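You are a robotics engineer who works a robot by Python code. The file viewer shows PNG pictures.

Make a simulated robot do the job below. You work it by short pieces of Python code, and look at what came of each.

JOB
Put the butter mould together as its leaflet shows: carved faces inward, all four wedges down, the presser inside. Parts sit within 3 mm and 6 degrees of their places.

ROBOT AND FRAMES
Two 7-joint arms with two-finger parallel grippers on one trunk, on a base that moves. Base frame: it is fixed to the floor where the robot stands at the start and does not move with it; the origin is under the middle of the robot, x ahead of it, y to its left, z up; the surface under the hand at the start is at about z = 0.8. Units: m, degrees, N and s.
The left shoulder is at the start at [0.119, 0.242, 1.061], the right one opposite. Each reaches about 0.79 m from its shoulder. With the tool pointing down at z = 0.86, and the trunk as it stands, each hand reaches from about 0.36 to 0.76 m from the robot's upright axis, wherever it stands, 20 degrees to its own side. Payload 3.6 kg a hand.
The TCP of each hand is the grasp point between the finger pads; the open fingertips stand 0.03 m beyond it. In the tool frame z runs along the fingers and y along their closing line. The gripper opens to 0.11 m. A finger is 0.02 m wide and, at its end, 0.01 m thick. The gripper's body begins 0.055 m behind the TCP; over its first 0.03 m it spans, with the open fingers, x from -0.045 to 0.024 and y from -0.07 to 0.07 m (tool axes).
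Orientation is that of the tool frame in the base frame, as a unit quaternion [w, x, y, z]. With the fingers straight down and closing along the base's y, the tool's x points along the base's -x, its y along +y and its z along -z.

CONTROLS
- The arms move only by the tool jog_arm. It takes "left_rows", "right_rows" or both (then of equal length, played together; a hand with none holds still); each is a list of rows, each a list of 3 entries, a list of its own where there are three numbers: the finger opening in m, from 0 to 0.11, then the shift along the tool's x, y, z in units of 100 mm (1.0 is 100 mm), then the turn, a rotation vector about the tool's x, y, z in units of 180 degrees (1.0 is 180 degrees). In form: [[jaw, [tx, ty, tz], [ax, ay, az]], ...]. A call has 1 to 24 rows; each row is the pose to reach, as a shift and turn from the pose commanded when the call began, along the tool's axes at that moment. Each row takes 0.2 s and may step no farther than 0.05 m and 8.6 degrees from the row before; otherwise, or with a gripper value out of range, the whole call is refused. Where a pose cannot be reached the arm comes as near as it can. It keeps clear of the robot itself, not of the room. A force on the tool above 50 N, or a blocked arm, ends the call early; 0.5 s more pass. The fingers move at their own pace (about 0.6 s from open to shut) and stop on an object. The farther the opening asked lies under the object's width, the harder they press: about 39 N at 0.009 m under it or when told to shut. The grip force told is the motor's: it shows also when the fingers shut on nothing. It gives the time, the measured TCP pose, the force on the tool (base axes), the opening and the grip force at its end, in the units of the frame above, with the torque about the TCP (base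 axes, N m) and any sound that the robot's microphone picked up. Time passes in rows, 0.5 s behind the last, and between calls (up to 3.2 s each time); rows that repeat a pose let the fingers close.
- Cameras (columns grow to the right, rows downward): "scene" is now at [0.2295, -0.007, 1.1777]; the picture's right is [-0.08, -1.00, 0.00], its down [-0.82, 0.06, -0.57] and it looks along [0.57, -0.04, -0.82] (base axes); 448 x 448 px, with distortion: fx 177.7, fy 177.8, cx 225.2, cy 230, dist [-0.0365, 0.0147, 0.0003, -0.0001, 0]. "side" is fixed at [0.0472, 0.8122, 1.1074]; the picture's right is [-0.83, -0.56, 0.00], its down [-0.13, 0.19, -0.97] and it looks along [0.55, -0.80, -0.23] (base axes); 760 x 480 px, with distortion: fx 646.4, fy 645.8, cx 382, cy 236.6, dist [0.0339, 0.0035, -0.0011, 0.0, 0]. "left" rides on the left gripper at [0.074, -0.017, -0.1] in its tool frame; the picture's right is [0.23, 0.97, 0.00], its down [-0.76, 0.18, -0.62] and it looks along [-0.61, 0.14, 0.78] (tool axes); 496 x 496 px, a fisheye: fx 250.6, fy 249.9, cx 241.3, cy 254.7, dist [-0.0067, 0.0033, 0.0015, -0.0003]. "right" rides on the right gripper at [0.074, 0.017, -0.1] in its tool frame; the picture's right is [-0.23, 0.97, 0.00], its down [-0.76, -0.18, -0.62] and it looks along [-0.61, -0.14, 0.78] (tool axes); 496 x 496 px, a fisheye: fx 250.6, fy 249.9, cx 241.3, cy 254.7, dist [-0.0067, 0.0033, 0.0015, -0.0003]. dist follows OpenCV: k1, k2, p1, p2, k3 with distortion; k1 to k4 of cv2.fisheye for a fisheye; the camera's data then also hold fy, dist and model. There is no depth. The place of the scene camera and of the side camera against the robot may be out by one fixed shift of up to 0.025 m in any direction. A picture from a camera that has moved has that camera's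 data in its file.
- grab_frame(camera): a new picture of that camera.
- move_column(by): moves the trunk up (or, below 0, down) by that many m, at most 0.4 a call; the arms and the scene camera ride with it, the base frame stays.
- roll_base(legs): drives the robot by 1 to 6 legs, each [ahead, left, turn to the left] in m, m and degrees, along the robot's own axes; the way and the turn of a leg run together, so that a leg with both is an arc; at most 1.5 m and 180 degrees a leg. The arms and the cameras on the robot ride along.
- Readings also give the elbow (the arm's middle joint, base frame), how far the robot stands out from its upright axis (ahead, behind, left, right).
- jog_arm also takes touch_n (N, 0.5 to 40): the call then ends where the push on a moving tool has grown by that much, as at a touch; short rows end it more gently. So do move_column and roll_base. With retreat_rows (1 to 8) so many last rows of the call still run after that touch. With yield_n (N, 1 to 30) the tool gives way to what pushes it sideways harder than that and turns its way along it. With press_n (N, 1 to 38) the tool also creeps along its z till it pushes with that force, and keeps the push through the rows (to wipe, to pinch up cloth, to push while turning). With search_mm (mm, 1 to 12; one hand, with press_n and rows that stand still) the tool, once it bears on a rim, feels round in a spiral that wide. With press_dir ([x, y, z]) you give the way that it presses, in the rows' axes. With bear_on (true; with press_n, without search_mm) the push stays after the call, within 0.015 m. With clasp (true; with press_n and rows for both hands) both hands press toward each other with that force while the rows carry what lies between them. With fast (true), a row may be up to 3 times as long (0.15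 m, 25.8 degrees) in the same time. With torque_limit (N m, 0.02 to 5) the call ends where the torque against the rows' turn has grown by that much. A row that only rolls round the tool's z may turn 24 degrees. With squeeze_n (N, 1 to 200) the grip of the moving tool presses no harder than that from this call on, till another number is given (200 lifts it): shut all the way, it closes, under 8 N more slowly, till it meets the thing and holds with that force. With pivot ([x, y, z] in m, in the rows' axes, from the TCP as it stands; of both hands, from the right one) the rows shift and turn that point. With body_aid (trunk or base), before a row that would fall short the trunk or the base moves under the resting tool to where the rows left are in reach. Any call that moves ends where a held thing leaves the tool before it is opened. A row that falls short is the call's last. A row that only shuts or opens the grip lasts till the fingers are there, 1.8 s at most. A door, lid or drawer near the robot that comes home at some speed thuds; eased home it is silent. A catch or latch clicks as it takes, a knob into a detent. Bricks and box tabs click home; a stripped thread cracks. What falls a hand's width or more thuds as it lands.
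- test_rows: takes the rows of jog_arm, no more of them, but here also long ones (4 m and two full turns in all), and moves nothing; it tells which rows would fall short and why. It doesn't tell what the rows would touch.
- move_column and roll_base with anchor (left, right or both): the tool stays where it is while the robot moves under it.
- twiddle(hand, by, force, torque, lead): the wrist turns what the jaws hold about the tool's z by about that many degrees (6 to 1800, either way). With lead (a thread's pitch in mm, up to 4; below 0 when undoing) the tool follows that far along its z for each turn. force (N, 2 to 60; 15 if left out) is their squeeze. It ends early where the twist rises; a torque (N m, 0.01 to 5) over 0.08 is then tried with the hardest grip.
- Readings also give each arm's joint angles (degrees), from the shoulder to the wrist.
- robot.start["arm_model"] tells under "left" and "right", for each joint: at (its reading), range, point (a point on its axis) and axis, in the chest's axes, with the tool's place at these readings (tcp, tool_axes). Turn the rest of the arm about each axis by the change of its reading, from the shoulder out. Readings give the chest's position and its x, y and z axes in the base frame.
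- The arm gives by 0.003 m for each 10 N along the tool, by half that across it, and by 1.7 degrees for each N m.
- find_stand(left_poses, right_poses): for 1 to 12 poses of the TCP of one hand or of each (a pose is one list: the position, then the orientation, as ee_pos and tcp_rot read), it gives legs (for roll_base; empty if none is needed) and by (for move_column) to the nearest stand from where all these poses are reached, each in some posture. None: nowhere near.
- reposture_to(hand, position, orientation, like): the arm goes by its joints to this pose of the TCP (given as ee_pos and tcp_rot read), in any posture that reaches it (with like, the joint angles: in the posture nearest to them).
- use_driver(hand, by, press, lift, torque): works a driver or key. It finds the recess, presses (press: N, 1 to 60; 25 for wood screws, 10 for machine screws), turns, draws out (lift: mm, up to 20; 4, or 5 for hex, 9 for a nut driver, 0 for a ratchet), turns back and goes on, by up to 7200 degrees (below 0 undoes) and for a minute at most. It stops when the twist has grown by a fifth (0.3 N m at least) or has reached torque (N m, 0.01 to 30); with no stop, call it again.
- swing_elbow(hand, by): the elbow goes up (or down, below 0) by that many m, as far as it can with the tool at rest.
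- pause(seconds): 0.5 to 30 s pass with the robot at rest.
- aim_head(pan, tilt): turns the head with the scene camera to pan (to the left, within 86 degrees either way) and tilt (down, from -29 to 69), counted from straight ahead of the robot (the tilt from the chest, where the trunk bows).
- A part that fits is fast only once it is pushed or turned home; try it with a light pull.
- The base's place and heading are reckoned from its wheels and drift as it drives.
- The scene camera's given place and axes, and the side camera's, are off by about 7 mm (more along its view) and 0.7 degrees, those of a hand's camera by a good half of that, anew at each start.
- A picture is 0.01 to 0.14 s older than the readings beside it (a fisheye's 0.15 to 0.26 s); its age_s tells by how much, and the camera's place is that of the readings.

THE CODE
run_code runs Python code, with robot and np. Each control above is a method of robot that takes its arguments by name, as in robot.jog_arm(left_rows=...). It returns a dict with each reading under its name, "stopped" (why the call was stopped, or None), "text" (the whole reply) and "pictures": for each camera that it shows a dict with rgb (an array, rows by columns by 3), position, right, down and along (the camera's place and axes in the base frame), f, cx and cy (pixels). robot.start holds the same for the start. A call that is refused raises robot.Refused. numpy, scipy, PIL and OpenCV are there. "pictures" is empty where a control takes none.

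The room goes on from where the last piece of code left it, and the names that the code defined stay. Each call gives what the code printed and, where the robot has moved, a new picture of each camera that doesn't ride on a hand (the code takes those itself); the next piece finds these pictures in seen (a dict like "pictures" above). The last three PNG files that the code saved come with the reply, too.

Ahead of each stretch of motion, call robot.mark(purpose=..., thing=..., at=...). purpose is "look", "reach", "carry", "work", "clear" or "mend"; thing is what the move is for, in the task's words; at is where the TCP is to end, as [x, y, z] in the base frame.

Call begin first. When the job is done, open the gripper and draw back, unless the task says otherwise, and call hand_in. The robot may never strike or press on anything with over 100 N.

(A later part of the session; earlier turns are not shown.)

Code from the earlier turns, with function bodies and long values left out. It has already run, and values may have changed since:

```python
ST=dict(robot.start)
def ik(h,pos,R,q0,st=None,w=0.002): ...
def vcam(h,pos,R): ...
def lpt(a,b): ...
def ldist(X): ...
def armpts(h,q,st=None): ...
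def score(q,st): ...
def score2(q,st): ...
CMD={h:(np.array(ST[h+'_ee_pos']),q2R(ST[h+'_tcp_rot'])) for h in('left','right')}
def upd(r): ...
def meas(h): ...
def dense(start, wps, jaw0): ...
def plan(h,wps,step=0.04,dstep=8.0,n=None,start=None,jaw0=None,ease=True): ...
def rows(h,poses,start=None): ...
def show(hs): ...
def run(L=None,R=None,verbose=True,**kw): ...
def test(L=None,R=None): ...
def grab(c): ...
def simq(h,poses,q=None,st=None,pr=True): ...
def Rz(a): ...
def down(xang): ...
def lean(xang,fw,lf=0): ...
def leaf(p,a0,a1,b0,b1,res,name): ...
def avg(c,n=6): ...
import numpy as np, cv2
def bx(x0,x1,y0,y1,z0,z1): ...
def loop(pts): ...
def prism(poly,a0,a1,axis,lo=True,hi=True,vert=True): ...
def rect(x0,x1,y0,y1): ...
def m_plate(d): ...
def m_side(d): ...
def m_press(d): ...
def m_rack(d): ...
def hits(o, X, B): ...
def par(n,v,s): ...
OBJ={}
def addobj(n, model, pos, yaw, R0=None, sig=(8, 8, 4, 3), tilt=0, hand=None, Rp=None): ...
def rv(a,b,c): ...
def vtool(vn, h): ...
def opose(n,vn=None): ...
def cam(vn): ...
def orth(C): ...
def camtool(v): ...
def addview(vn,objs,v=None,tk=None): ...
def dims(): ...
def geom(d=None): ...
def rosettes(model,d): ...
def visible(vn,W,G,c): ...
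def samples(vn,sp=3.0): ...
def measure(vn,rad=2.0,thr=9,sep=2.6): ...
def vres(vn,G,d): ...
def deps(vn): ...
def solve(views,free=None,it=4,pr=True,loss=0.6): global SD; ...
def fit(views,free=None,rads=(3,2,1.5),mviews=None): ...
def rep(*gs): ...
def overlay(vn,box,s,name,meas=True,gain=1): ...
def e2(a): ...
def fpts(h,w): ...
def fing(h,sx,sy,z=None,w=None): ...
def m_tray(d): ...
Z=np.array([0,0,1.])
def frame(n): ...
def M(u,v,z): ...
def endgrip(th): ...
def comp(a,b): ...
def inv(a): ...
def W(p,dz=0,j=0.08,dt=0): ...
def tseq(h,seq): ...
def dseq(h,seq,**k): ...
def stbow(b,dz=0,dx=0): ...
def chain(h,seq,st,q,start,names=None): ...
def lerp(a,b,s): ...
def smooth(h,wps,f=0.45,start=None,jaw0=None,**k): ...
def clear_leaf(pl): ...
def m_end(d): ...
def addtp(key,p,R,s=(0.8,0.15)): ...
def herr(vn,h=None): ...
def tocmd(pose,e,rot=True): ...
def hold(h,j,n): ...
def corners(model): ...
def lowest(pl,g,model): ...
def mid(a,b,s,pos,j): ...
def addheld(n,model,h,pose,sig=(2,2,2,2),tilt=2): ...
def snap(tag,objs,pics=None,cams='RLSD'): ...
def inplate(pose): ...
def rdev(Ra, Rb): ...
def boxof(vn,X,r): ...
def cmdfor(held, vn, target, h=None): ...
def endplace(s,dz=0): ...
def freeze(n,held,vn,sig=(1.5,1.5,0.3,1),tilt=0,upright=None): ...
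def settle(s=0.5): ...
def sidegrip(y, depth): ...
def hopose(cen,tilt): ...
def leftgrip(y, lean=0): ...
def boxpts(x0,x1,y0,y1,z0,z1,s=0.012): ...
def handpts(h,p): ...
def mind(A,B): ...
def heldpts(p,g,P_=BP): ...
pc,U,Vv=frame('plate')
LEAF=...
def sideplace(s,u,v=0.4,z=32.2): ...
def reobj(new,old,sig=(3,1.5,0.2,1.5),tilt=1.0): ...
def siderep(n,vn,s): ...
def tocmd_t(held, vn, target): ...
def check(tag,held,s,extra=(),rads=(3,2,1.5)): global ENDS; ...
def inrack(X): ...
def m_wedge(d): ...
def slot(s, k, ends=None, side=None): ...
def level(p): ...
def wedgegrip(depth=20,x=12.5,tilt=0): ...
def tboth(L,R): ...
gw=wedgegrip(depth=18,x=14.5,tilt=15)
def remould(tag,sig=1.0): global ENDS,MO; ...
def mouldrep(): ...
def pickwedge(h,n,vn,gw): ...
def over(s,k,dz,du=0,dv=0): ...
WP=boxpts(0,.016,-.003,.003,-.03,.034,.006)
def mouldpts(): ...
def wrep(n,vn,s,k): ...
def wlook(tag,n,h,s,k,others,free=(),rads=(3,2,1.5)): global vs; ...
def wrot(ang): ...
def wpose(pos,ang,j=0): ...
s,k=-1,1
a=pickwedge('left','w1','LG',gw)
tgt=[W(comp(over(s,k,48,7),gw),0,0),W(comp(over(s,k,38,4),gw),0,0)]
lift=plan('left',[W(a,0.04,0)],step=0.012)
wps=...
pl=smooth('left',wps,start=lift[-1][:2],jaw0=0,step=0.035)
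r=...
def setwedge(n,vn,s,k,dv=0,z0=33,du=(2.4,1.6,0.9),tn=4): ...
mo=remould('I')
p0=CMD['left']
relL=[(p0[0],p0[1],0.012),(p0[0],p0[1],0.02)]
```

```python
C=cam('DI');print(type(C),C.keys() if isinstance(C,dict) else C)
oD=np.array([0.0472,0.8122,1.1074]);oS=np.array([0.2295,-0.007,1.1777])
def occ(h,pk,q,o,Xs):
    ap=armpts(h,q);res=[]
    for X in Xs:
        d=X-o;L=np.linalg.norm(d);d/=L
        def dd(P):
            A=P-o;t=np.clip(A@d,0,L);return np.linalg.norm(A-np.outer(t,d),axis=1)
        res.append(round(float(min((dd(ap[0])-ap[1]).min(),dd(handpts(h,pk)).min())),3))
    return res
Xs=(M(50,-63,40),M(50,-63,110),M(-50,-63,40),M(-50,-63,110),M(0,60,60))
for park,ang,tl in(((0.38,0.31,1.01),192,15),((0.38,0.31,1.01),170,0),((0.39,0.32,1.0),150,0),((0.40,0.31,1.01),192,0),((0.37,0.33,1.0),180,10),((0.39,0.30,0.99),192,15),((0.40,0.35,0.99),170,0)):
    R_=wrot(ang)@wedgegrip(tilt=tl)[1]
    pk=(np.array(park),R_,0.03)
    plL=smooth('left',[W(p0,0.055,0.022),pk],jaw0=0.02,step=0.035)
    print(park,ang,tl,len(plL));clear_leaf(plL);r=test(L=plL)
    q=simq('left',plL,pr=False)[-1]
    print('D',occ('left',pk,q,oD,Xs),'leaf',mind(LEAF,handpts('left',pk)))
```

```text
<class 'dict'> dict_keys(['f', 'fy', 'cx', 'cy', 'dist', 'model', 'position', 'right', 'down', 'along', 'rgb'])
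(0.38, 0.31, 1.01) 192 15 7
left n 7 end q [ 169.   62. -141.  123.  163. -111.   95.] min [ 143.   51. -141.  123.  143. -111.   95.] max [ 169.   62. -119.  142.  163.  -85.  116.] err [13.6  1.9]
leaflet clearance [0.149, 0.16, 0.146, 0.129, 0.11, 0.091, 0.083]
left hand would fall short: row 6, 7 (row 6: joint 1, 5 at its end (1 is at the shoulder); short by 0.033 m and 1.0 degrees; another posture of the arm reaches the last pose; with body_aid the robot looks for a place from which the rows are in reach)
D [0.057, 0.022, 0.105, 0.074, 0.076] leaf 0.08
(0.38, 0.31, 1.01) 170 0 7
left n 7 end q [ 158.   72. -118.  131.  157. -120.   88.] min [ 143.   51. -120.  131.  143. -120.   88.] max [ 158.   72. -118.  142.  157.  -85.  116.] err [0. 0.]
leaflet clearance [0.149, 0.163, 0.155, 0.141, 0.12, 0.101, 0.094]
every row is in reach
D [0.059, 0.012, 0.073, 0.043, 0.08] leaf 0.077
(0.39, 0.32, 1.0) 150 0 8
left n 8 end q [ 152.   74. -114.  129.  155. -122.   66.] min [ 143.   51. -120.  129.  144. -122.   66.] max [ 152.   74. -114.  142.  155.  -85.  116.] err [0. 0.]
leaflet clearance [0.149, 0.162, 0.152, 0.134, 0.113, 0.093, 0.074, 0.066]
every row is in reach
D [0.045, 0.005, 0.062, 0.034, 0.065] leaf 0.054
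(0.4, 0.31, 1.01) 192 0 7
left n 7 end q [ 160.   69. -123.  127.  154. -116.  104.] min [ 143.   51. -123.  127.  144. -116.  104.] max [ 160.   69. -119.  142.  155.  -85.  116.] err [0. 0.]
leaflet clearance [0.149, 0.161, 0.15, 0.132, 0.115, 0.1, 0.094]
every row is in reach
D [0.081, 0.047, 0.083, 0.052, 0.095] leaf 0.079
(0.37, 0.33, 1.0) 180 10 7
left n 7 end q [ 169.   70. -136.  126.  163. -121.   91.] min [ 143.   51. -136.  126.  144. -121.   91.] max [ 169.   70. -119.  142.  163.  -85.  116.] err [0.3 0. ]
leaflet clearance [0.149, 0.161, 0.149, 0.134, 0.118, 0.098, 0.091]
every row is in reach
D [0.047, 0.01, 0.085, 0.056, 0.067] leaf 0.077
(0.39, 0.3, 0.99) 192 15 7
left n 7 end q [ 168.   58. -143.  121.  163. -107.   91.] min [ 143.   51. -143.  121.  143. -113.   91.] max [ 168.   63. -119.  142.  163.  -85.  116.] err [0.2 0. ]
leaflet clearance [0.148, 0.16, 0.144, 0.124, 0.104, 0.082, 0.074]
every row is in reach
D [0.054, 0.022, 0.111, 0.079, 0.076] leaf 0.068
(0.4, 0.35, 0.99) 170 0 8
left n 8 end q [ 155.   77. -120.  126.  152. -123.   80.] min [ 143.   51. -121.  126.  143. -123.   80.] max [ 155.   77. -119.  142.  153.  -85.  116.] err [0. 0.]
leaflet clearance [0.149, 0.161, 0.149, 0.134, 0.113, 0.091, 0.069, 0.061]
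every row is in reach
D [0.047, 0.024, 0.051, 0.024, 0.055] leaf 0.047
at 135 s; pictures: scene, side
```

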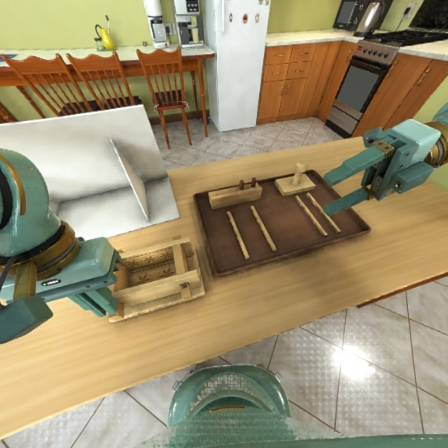

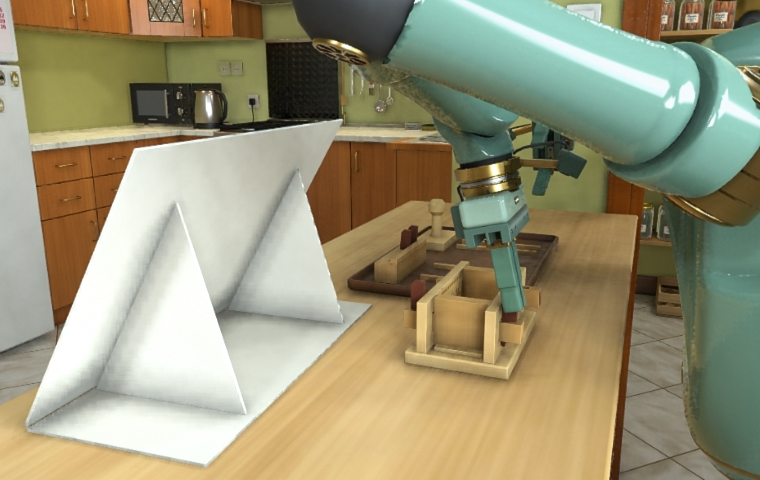

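```python
pk=(np.array((0.40,0.31,1.01)),wrot(192)@wedgegrip(tilt=0)[1],0.03)
plL=smooth('left',[W(p0,0.055,0.022),pk],jaw0=0.02,step=0.035)
a=comp(opose('w2'),gw)
plR=smooth('right',[mid(CMD['right'],a,0.6,(0.55,-0.13,0.965),0.04),W(a,0.055,0.022),W(a,0.028,.022)],step=0.035)
print(len(plR));Q=simq('right',plR);r=test(R=plR)
RK=np.vstack([opose(n)[0]+WP@opose(n)[1].T for n in('w2','w3')])
print([mind(RK,handpts('right',p)) for p in plR])
s,k=1,-1
lift=plan('right',[W(a,0.04,0)],start=a,jaw0=0,step=0.012)
tgt=[W(comp(over(s,k,48,7),gw),0,0),W(comp(over(s,k,38,4),gw),0,0)]
car=smooth('right',[wpose((0.55,-0.02,0.905),12.8),W(comp(over(s,k,56,25),gw),0,0)]+tgt,start=lift[-1][:2],jaw0=0,step=0.035)
Q2=simq('right',lift+car+[W(comp(slot(s,k),gw),0,0)],q=Q[-1])
print([mind(LEAF,handpts('right',p)) for p in car])
print('leaflet',[round(float((ldist(armpts('right',q)[0])-armpts('right',q)[1]).min()),3) for q in Q2])
tseq('right',[plR[3],plR[7],plR[-1],W(a,0,0),lift[-1],car[3],car[-1],W(comp(slot(s,k),gw),0,0)])
```

```text
10
right n 10 end q [ 106.   24.  -86.   90. -136.  100.   23.] min [  74.   24.  -86.   90. -136.   91.   -0.] max [108.  66. -47. 110. -72. 101.  23.] err [0. 0.]
every row is in reach
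[0.183, 0.158, 0.133, 0.11, 0.088, 0.068, 0.052, 0.04, 0.022, 0.008]
right n 15 end q [ 107.   -0.  -87.  102. -140.  113.   52.] min [ 104.   -1.  -87.   90. -140.   98.   22.] max [ 113.   24.  -83.  102. -134.  116.   52.] err [0. 0.]
[0.112, 0.094, 0.082, 0.081, 0.066, 0.047, 0.047, 0.067, 0.074]
leaflet [0.124, 0.122, 0.119, 0.117, 0.116, 0.104, 0.088, 0.077, 0.073, 0.056, 0.049, 0.055, 0.073, 0.078, 0.085]
every row is in reach
at 135 s; pictures: scene, side
```

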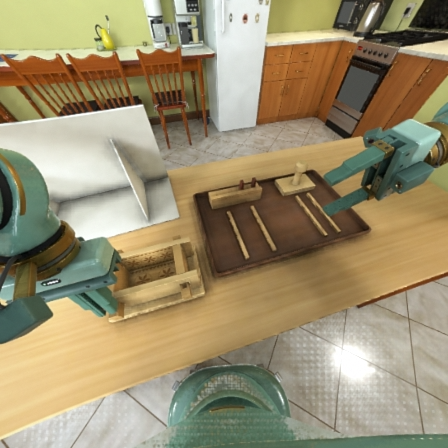

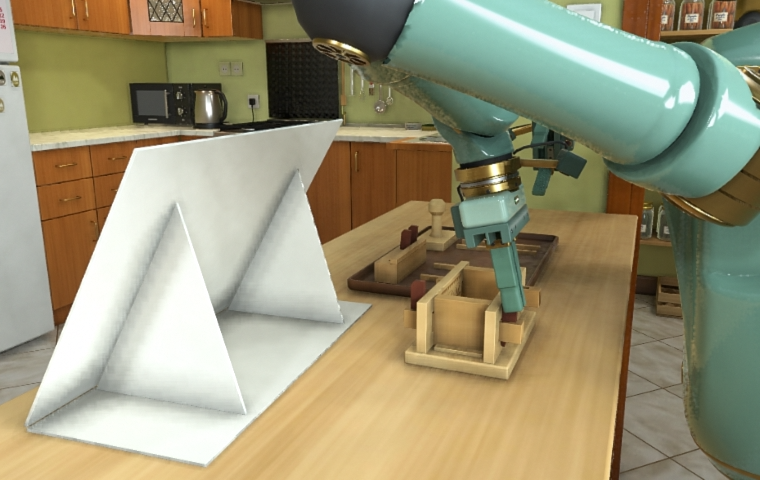

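```python
robot.mark(purpose='clear',thing='second wedge',at=[float(x) for x in pk[0]])
r=run(L=relL)
robot.mark(purpose='reach',thing='third wedge',at=[float(x) for x in a[0]])
r=run(L=plL,R=plR);settle()
mo=remould('J')
vs=snap('J',mo+['W0','W1','rack','w2','w3'])
fit(vs,free=['TRJ','TLJ','SJ','w2','w3','W0','W1']+mo,rads=(3,2,1.5))
mouldrep();rep('w2','w3');wrep('W0',None,1,1);wrep('W1',None,-1,1);print(herr('RJ')[0]*1000)
overlay('DJ',boxof('DJ',M(0,0,30),75),6,'a.png')
overlay('LJ',boxof('LJ',M(0,0,30),90),5,'b.png')
overlay('RJ',boxof('RJ',opose('w2')[0]+Z*0.02,60),8,'c.png',gain=1.15)
```

```text
t 135.8 ["left joints allow a turn about the tool's z of: [340.0, -70.0]"] chest [0.0982, 0.0009, 1.0686]
left pos [0.3169 0.1875 0.9005] err mm [0.1 0.  0.1] rot err [0. 0. 0.] F [0.9, 1.0, -0.6] T [0.0, 0.0, -0.03] w 0.0199 g 0.0 q [140.4, 50.8, -121.4, 143.0, 138.5, -83.2, 117.0]
t 138.3 ["left joints allow a turn about the tool's z of: [290.0, -70.0]", "right joints allow a turn about the tool's z of: [160.0, -210.0]"] chest [0.0992, 0.0001, 1.0677]
left pos [0.4012 0.311  1.0106] err mm [1.2 1.  0.6] rot err [0.1 0.2 0.2] F [0.6, -0.4, 0.0] T [0.02, -0.01, -0.02] w 0.0295 g 0.0 q [154.7, 69.9, -115.9, 126.6, 156.0, -120.4, 107.8]
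right pos [ 0.6169 -0.0755  0.9108] err mm [-1.3  0.6  0.2] rot err [0.2 0.3 0.1] F [-0.8, 0.1, 0.6] T [0.03, 0.01, 0.02] w 0.022 g 0.1 q [106.1, 23.9, -85.0, 90.3, -135.9, 100.2, 23.1]
{'RJ': (224, 0, 0.17), 'LJ': (339, 1, 0.22), 'SJ': (279, 3, 0.18), 'DJ': (488, 0, 0.23)}
plate [ 1.85  0.22 -0.  ] 12.86
  E1 [ 0.86 63.79 32.31] [-0.22 -0.05  0.02]
  E2 [  0.33 -62.27  32.31] [-0.19 -0.07  0.03]
  SF [38.98  0.85 32.08] [ 0.09 -0.39 -0.03]
  SN [-37.55   0.49  32.18] [ 0.16 -0.25  0.23]
w2 x=614.04(0.9) y=-76.85(0.6) z=837.21(0.3) a=12.59(0.9) b=0.41(0.9) c=-3.19(1.6)
w3 x=622.99(0.7) y=-111.74(0.5) z=837.25(0.3) a=12.72(0.9) b=0.30(0.8) c=-4.69(1.4)
wedge origin (out,v,z) [0.75 0.24 0.24] tip [  0.66   0.48 -29.73] rot [0.46 0.15 0.27]
wedge origin (out,v,z) [ 1.16 -0.63 -0.14] tip [  2.45  -0.67 -30.08] rot [-0.08  2.47 -0.09]
[1.0302 0.1923 0.4689]
at 139 s; pictures: scene, side, a.png, b.png, c.png
```

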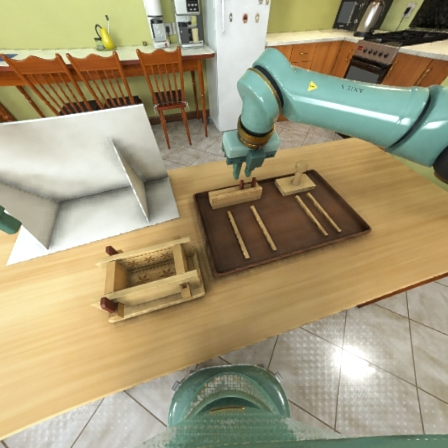

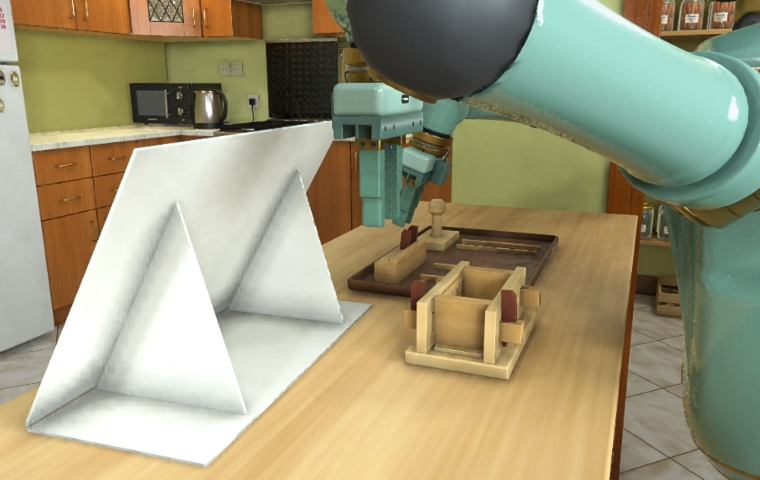

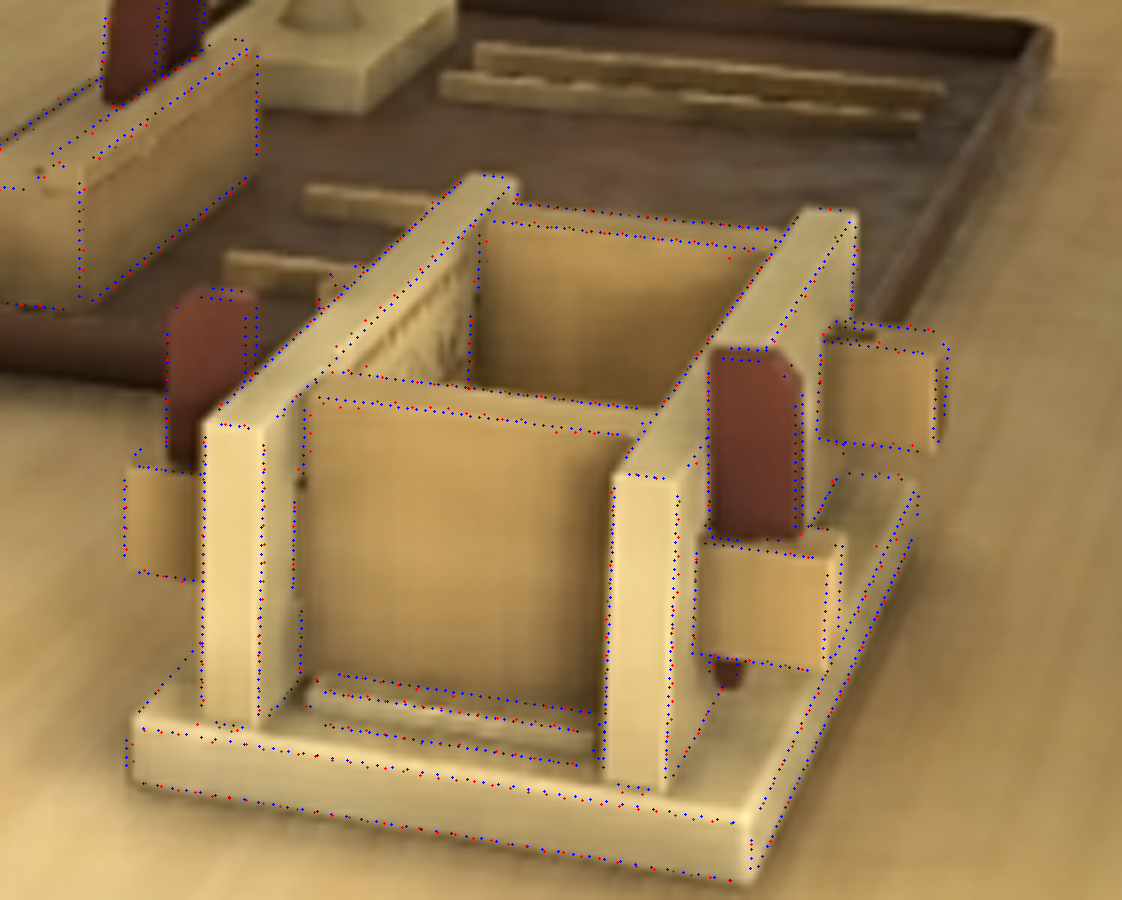

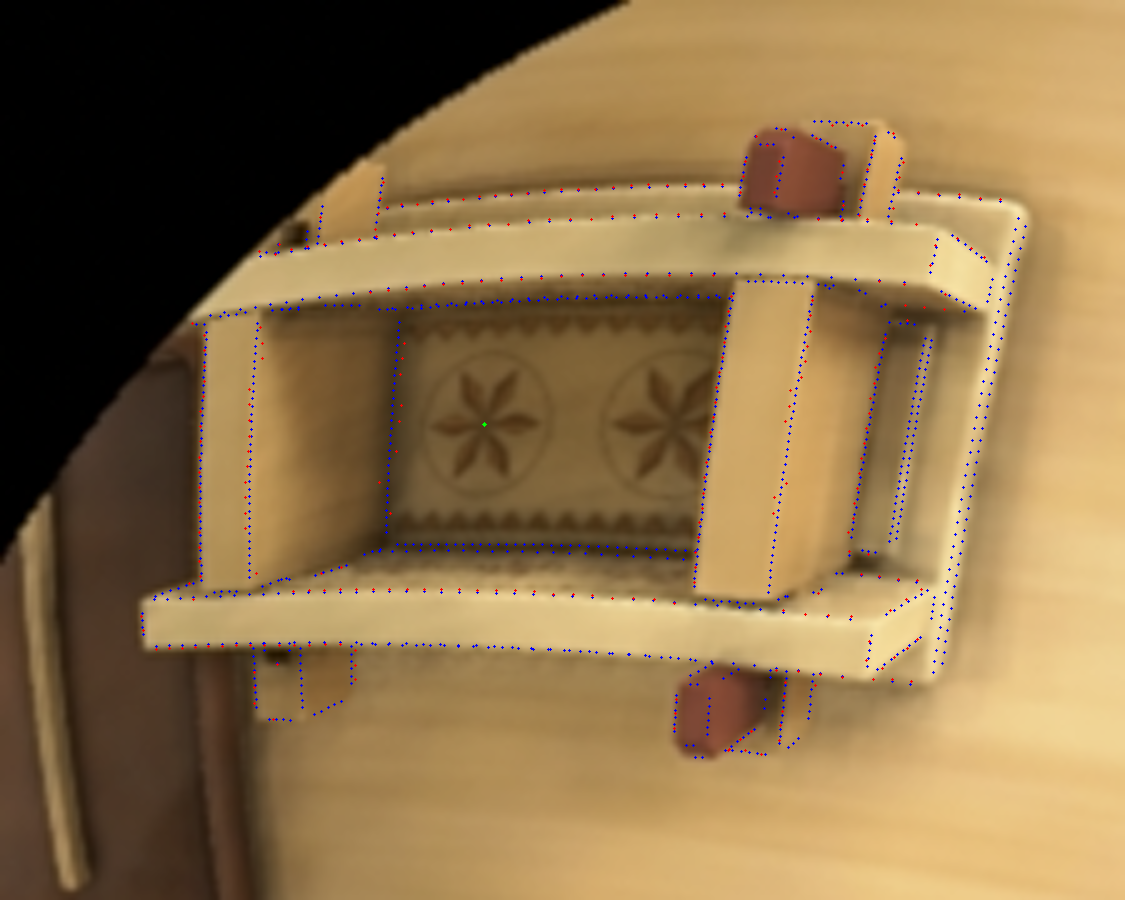

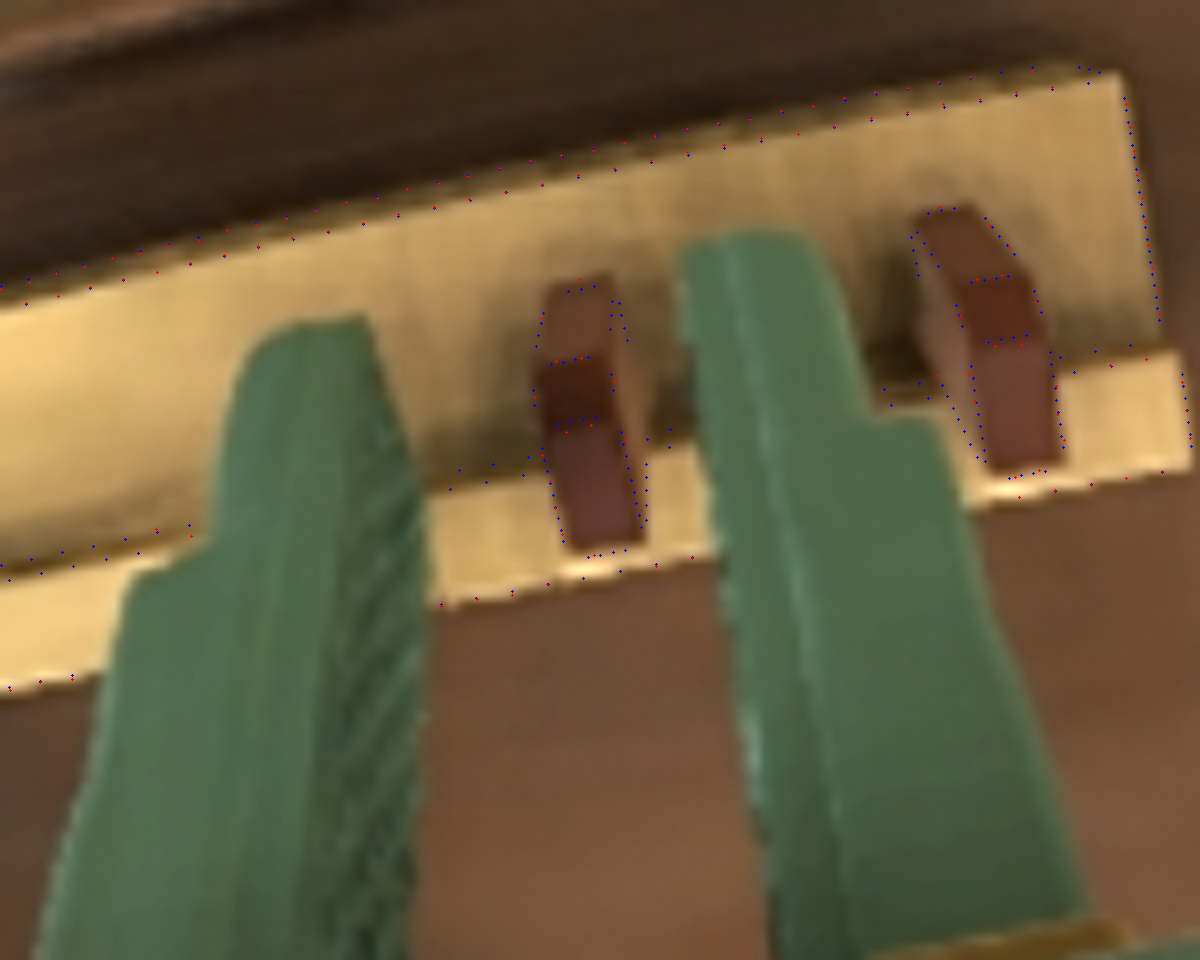

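```python
s,k=1,-1
a=tocmd(comp(opose('w2'),gw),herr('RJ'))
robot.mark(purpose='reach',thing='third wedge',at=[float(x) for x in a[0]])
a=pickwedge('right','w2','RJ',gw)
if 0.004<ST['right_width']<0.008:
    addheld('k2','wedge','right',inv(gw),sig=(2,0.3,2,0.5),tilt=(0.5,3))
    lift=plan('right',[W(a,0.04,0)],step=0.012)
    tgt=[W(comp(over(s,k,48,7),gw),0,0),W(comp(over(s,k,38,4),gw),0,0)]
    car=smooth('right',[wpose((0.55,-0.025,0.905),12.8),W(comp(over(s,k,56,25),gw),0,0)]+tgt,start=lift[-1][:2],jaw0=0,step=0.035)
    robot.mark(purpose='carry',thing='third wedge',at=[float(x) for x in comp(slot(s,k),gw)[0]])
    r=run(R=lift)
    if not r['stopped'] and ST['right_width']>0.004:
        r=run(R=car);settle()
        wlook('K','k2','right',s,k,['W0','W1'])
```

```text
t 140.9 ["right joints allow a turn about the tool's z of: [160.0, -210.0]"] chest [0.099, -0.0, 1.0677]
right pos [ 0.6158 -0.0762  0.8827] err mm [-1.4  0.2  0.6] rot err [-0.2  0.4  0. ] F [-1.1, -0.1, 0.1] T [0.0, 0.06, -0.01] w 0.006 g 38.9 q [103.4, 23.7, -86.4, 90.1, -137.2, 98.6, 24.4]
t 142.2 ["right joints allow a turn about the tool's z of: [160.0, -200.0]"] chest [0.0991, -0.0, 1.0677]
right pos [ 0.6152 -0.0772  0.9214] err mm [-2.  -0.8 -0.7] rot err [-0.2  0.1 -0.1] F [0.4, 0.6, -0.8] T [0.0, 0.02, -0.01] w 0.006 g 39.3 q [107.9, 23.7, -85.4, 90.0, -134.8, 102.0, 22.4]
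t 144.5 ["right joints allow a turn about the tool's z of: [140.0, -230.0]"] chest [0.099, 0.0001, 1.0677]
right pos [0.446  0.088  0.9404] err mm [-2.6 -0.5 -0. ] rot err [0.1 0.3 0.1] F [0.1, 0.0, 0.0] T [-0.01, -0.03, 0.03] w 0.0059 g 38.9 q [112.2, -0.3, -84.3, 100.5, -135.5, 114.8, 49.7]
{'RK': (193, 0, 0.23), 'LK': (308, 1, 0.22), 'SK': (210, 3, 0.21), 'DK': (426, 0, 0.21)}
k2 x=-16.48(0.6) y=0.01(0.3) z=42.91(1.4) a=0.02(0.5) b=0.03(0.5) c=1.70(0.9)
wedge origin (out,v,z) [ 4.08 -0.52 38.23] tip [ 4.84 -0.34  8.27] rot [ 0.33 -1.45  0.06]
herr [-1.4463 -1.0721  0.9115]
at 145 s; pictures: scene, side, a.png, b.png, c.png
```

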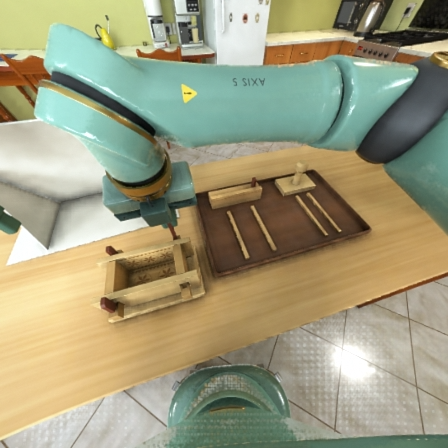

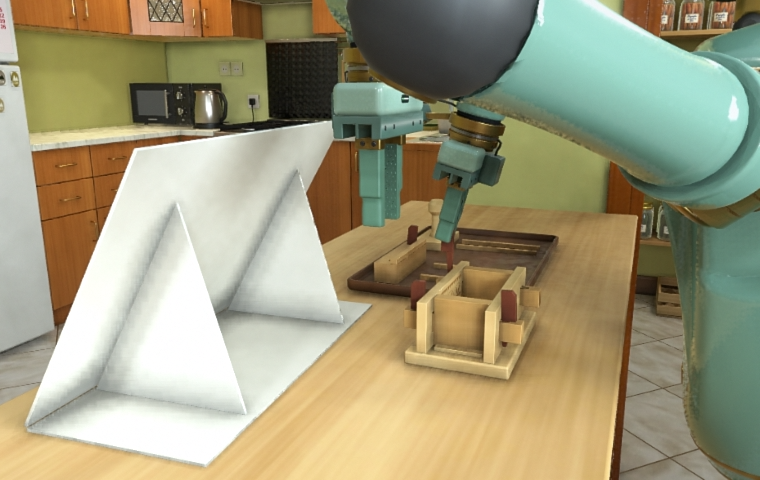

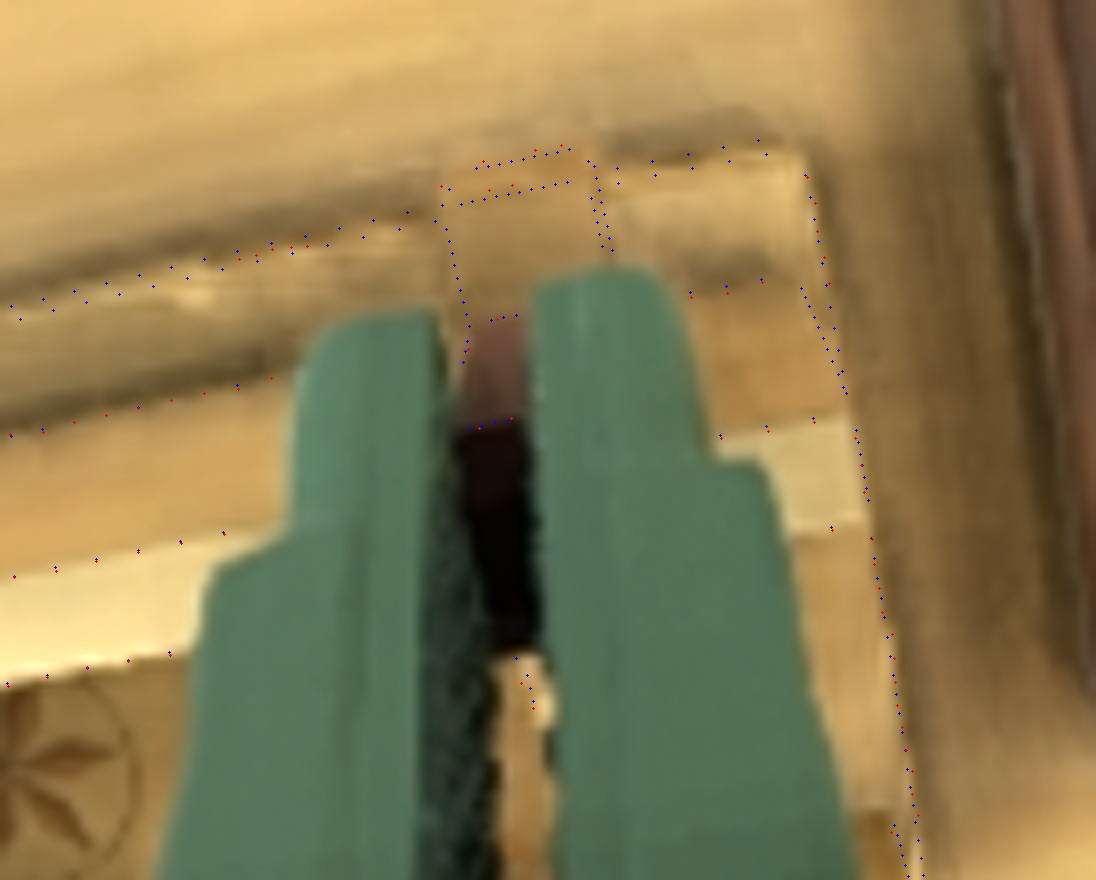

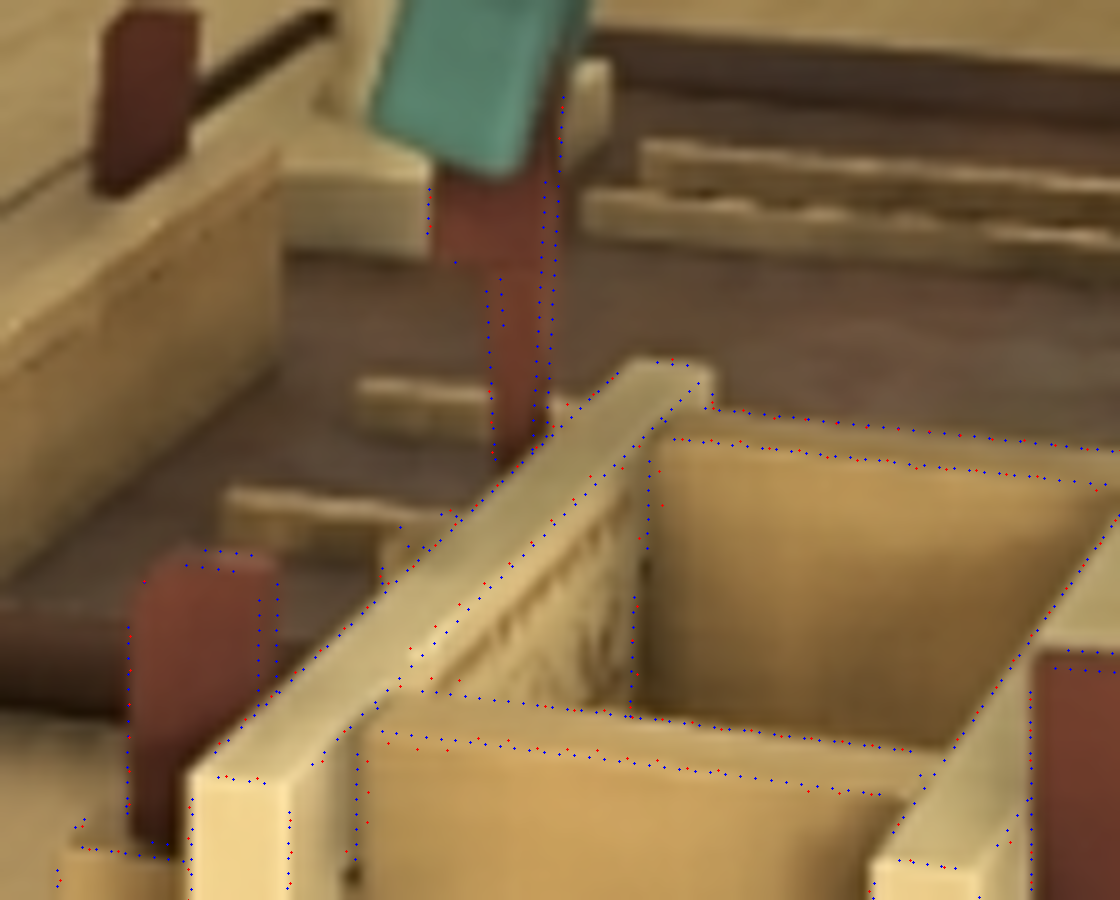

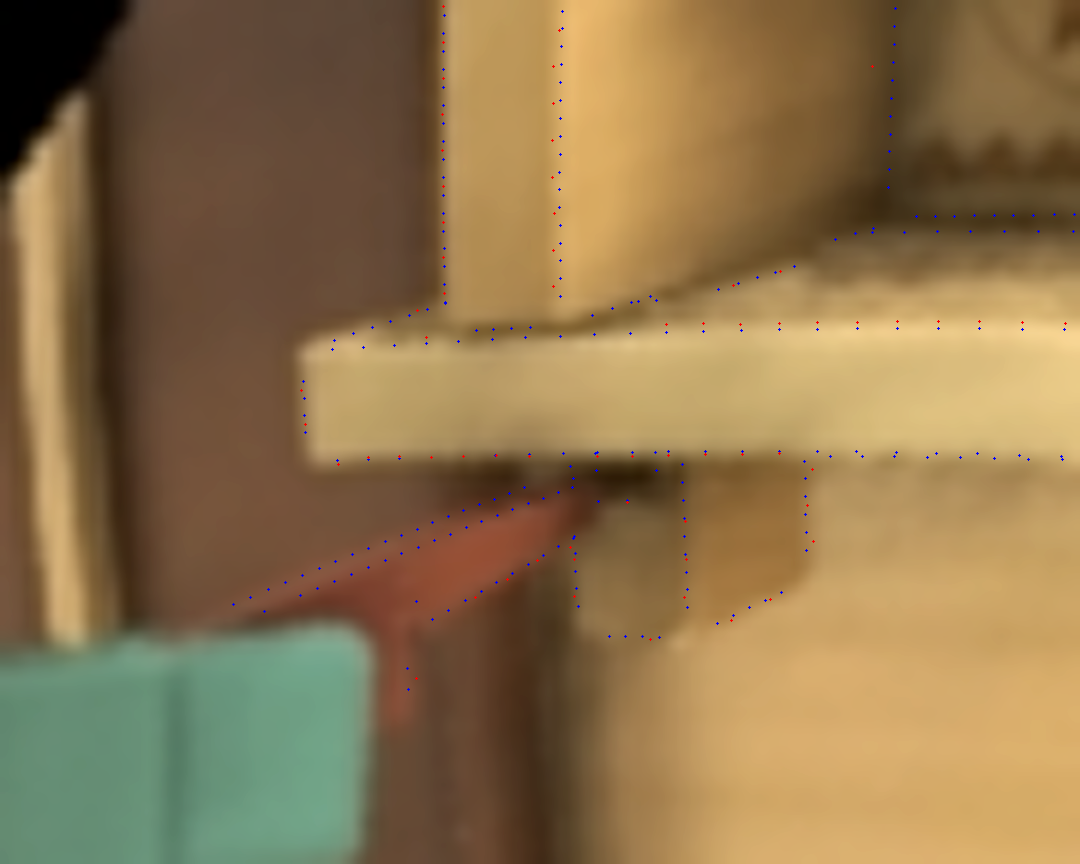

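```python
robot.mark(purpose='work',thing='third wedge',at=[float(x) for x in comp(slot(s,k),inv(opose('k2')))[0]])
setwedge('k2','RK',s,k,du=(2.4,1.4,0.7))
mo=remould('M')
wlook('M','k2','right',s,k,['W0','W1'],free=mo);mouldrep()
```

```text
STOPPED stopped in row 13 (right hand): the force on the tool changed by as much as was asked; the commanded pose now lies on the row's line, as far along as the tool got
t 148.4 ["right joints allow a turn about the tool's z of: [140.0, -240.0]", "stopped in row 13 (right hand): the force on the tool changed by as much as was asked; the commanded pose now lies on the row's line, as far along as the tool got"] chest [0.0992, -0.0, 1.0673]
right pos [0.4463 0.0884 0.9019] err mm [0. 0. 0.] rot err [0. 0. 0.] F [0.7, 0.1, 1.2] T [-0.01, 0.01, -0.02] w 0.0059 g 38.9 q [107.6, -1.1, -86.9, 100.2, -138.9, 113.7, 50.5]
mean [-0.11, -0.49, 1.44] above aim [ 0.0443 -0.456   1.8321]
{'RM': (245, 0, 0.23), 'LM': (330, 1, 0.26), 'SM': (218, 3, 0.22), 'DM': (419, 0, 0.2)}
k2 x=-16.70(1.0) y=-0.01(0.3) z=42.09(1.8) a=-0.01(0.5) b=-0.00(0.5) c=0.38(1.7)
wedge origin (out,v,z) [0.32 0.16 0.35] tip [ -0.27  -0.14 -29.62] rot [-0.58  1.1  -0.8 ]
herr [-0.8035  0.5166  0.8754]
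plate [ 1.77  0.2  -0.  ] 12.78
  E1 [ 0.71 63.68 32.26] [-0.21  0.04 -0.11]
  E2 [  1.49 -62.31  32.49] [0.02 0.4  0.81]
  SF [38.99  0.88 32.3 ] [0.05 0.22 0.12]
  SN [-37.61  -0.32  32.21] [ 0.09 -0.24  0.21]
at 149 s; pictures: scene, side, a.png, b.png, c.png
```

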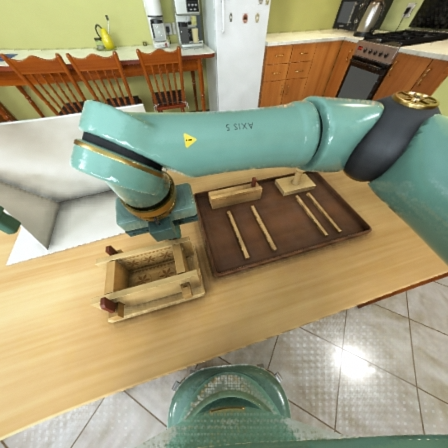

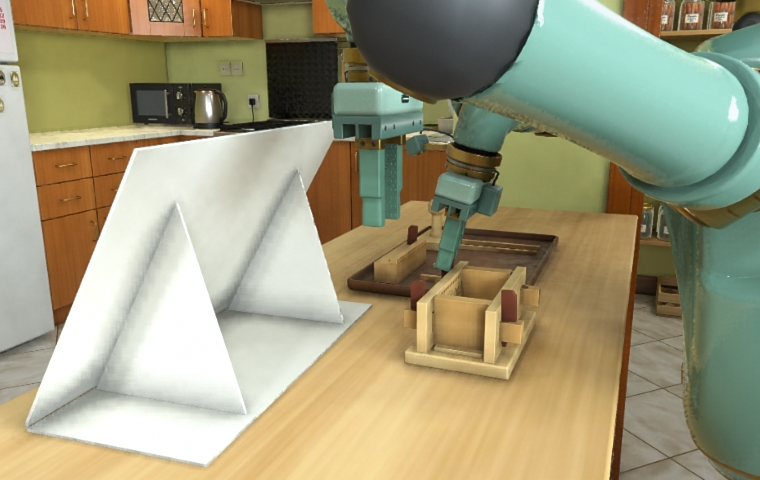

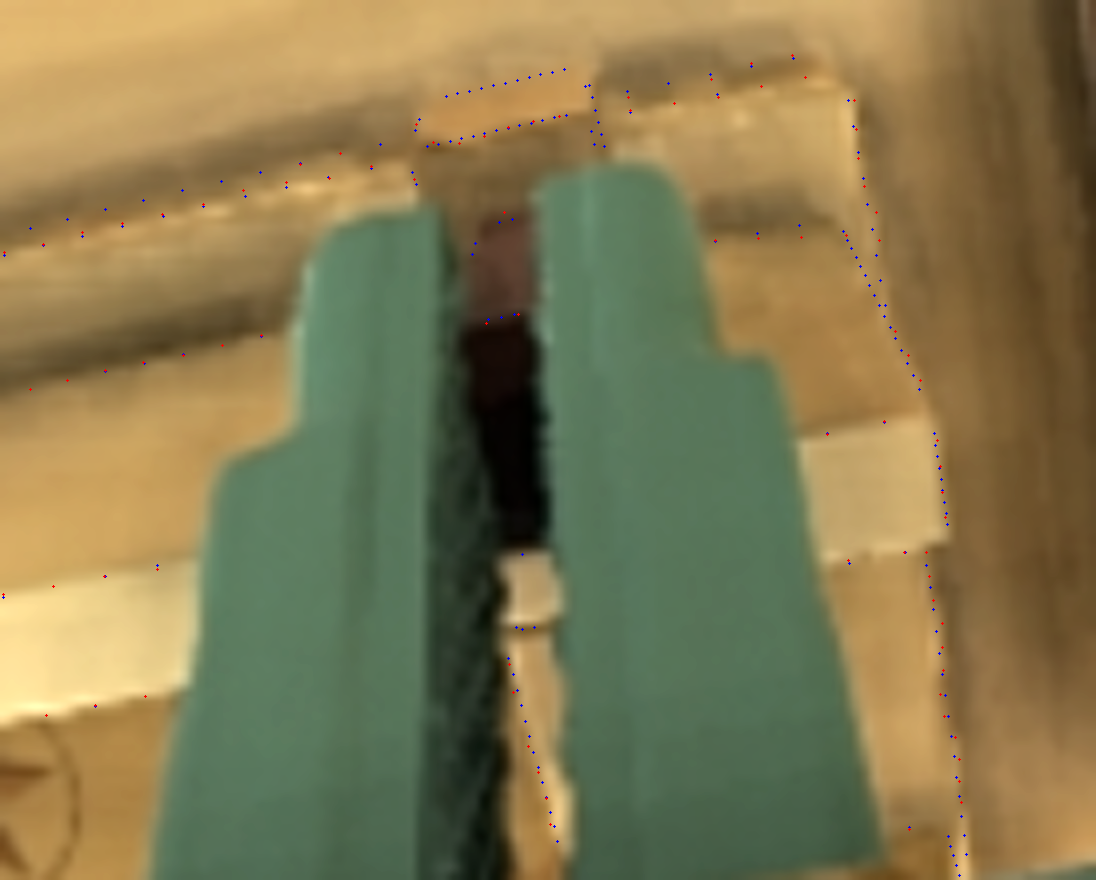

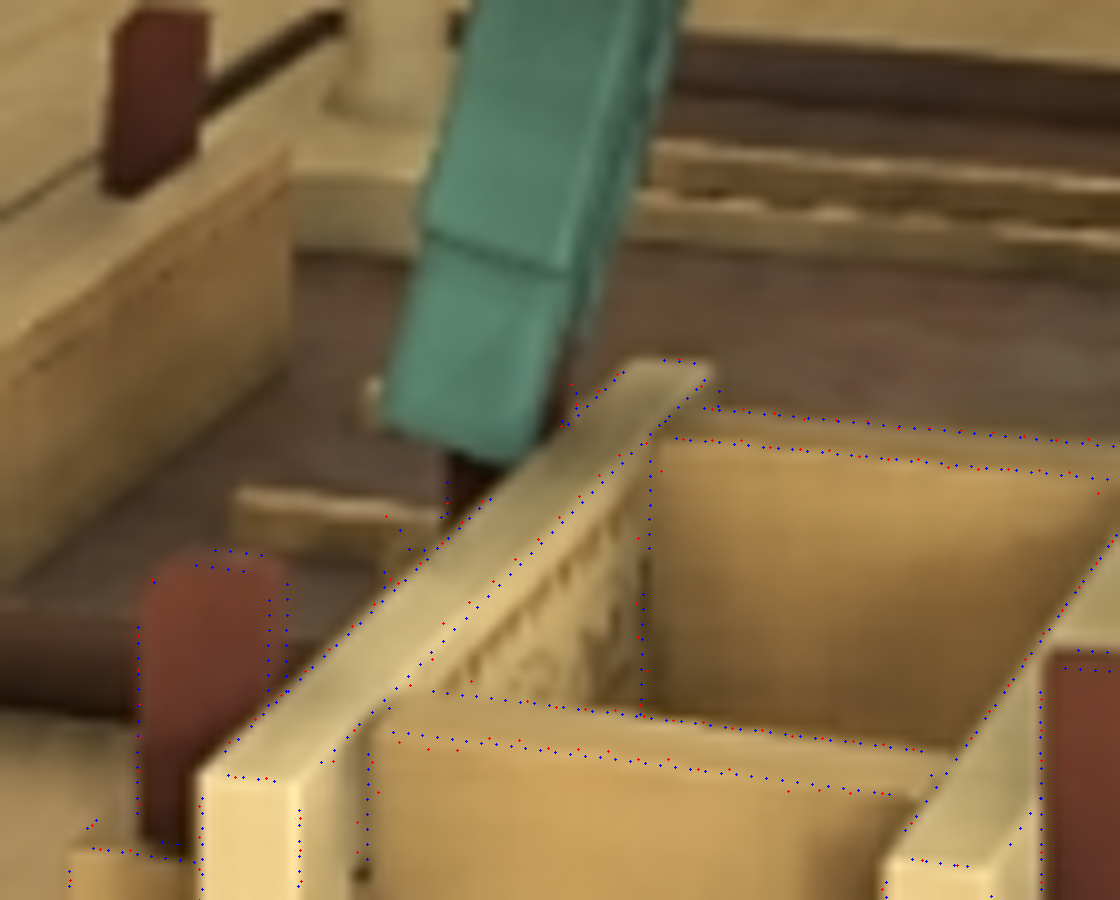

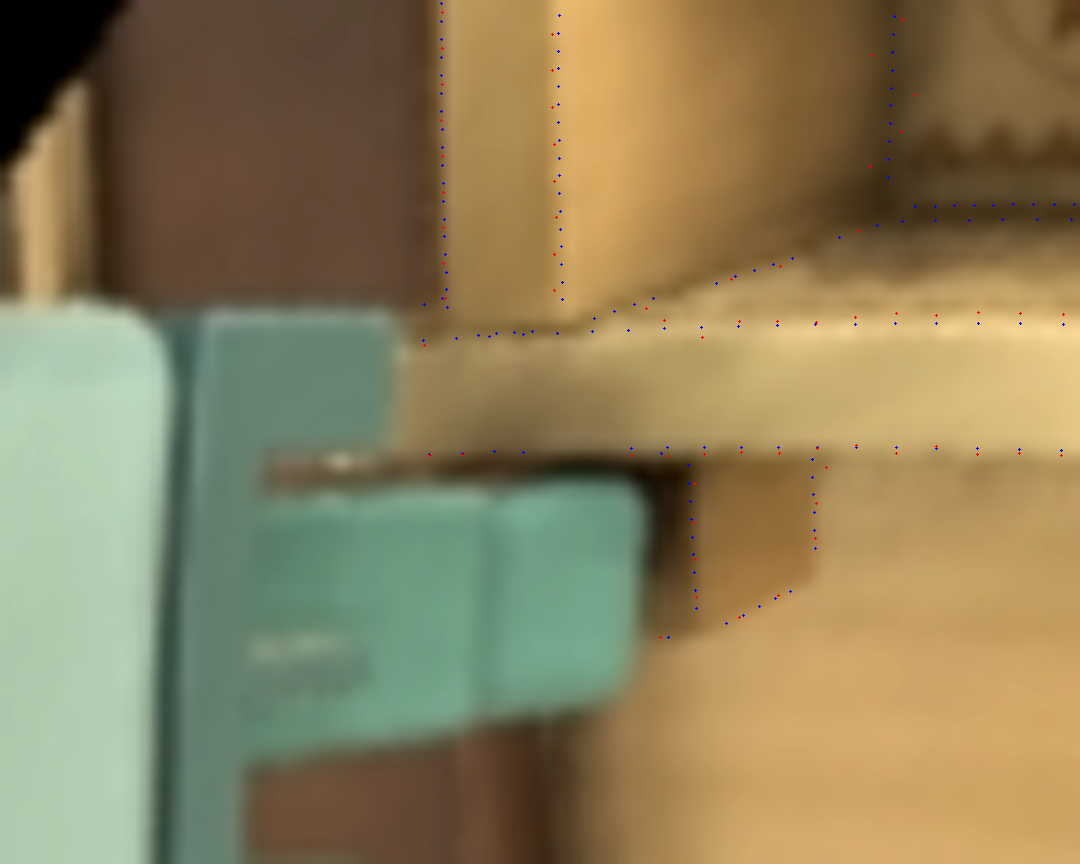

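```python
freeze('W2','k2','RM',sig=(1.5,1,1,2),tilt=3)
p0=(CMD['right'][0],CMD['right'][1])
relR=[(p0[0],p0[1],0.012),(p0[0],p0[1],0.02)]
a=comp(opose('w3'),gw)
plR=smooth('right',[W(p0,0.05,0.022),mid(p0,a,0.5,(0.54,-0.03,0.955),0.022),W(a,0.055,0.022),W(a,0.028,.022)],jaw0=0.02,step=0.035)
print(len(plR));Q=simq('right',plR);r=test(R=plR)
def rleaf(Q): print('leaflet',[round(float((ldist(armpts('right',q)[0])-armpts('right',q)[1]).min()),3) for q in Q])
rleaf(Q);print([mind(LEAF,handpts('right',p)) for p in plR]);print(np.array([p[0] for p in plR]))
s,k=-1,-1
lift=plan('right',[W(a,0.04,0)],start=a,jaw0=0,step=0.012)
tgt=[W(comp(over(s,k,48,7),gw),0,0),W(comp(over(s,k,38,4),gw),0,0)]
def carry4(st): return smooth('right',[wpose((0.56,-0.085,0.90),45),wpose((0.47,-0.04,0.905),105),wpose((0.385,0.01,0.915),160),wpose(over(s,k,58,12)[0]-Vv*0.012,190)]+tgt,start=st,jaw0=0,step=0.035)
car=carry4(lift[-1][:2])
Q2=simq('right',[W(a,0,0)]+lift+car+[W(comp(slot(s,k),gw),0,0)],q=Q[-1]);rleaf(Q2)
MP=mouldpts()
print([mind(MP,heldpts(p,gw,WP)) for p in car]);print([mind(LEAF,handpts('right',p)) for p in car])
print([mind(handpts('left',W(CMD['left'],0,0.03)),handpts('right',p)) for p in car])
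seq=[plR[2],plR[5],plR[-1],W(a,0,0),lift[-1]]+[car[i] for i in np.linspace(1,len(car)-1,17).astype(int)]+[W(comp(slot(s,k),gw),0,0)]
tseq('right',seq)
```

```text
11
right n 11 end q [ 106.   29.  -85.   91. -135.   98.   20.] min [ 106.   -1.  -85.   91. -137.   98.   19.] max [ 113.   29.  -84.  102. -134.  116.   49.] err [0. 0.]
every row is in reach
leaflet [0.077, 0.072, 0.066, 0.07, 0.083, 0.094, 0.101, 0.113, 0.13, 0.149, 0.151]
[0.077, 0.067, 0.063, 0.074, 0.095, 0.1, 0.107, 0.121, 0.14, 0.16, 0.162]
[[ 0.4463  0.0884  0.9215]
 [ 0.4563  0.0757  0.9462]
 [ 0.4762  0.0506  0.9523]
 [ 0.4965  0.0249  0.9536]
 [ 0.5172 -0.0004  0.9537]
 [ 0.5385 -0.0252  0.9527]
 [ 0.5609 -0.0489  0.9502]
 [ 0.584  -0.0716  0.9461]
 [ 0.6074 -0.0937  0.9402]
 [ 0.626  -0.1113  0.9237]
 [ 0.626  -0.1113  0.9107]]
right n 31 end q [ 114.   -0.  -93.  102. -100.  103. -125.] min [ 103.   -0.  -93.   91. -137.   96. -126.] max [119.  30. -84. 109. -96. 108.  22.] err [0. 0.]
leaflet [0.158, 0.156, 0.154, 0.152, 0.15, 0.149, 0.148, 0.147, 0.149, 0.14, 0.129, 0.121, 0.117, 0.116, 0.119, 0.126, 0.135, 0.133, 0.126, 0.123, 0.122, 0.125, 0.132, 0.141, 0.153, 0.166, 0.174, 0.178, 0.177, 0.169, 0.157]
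[0.227, 0.212, 0.199, 0.186, 0.172, 0.158, 0.144, 0.13, 0.118, 0.106, 0.095, 0.085, 0.076, 0.067, 0.061, 0.057, 0.043, 0.03, 0.021, 0.013, 0.01, 0.01, 0.008, 0.004]
[0.157, 0.154, 0.155, 0.151, 0.134, 0.121, 0.114, 0.111, 0.105, 0.106, 0.114, 0.128, 0.133, 0.132, 0.136, 0.138, 0.132, 0.131, 0.136, 0.146, 0.159, 0.173, 0.178, 0.172]
[0.321, 0.31, 0.3, 0.292, 0.286, 0.282, 0.27, 0.253, 0.238, 0.227, 0.216, 0.205, 0.193, 0.182, 0.173, 0.168, 0.168, 0.169, 0.155, 0.144, 0.134, 0.118, 0.094, 0.093]
right hand would fall short: row 22, 23 (row 22: joint 6, 7 at its end (1 is at the shoulder); short by 0.003 m and 32.0 degrees; another posture of the arm reaches the last pose; with body_aid the robot looks for a place from which the rows are in reach)
at 149 s; pictures: scene, side
```

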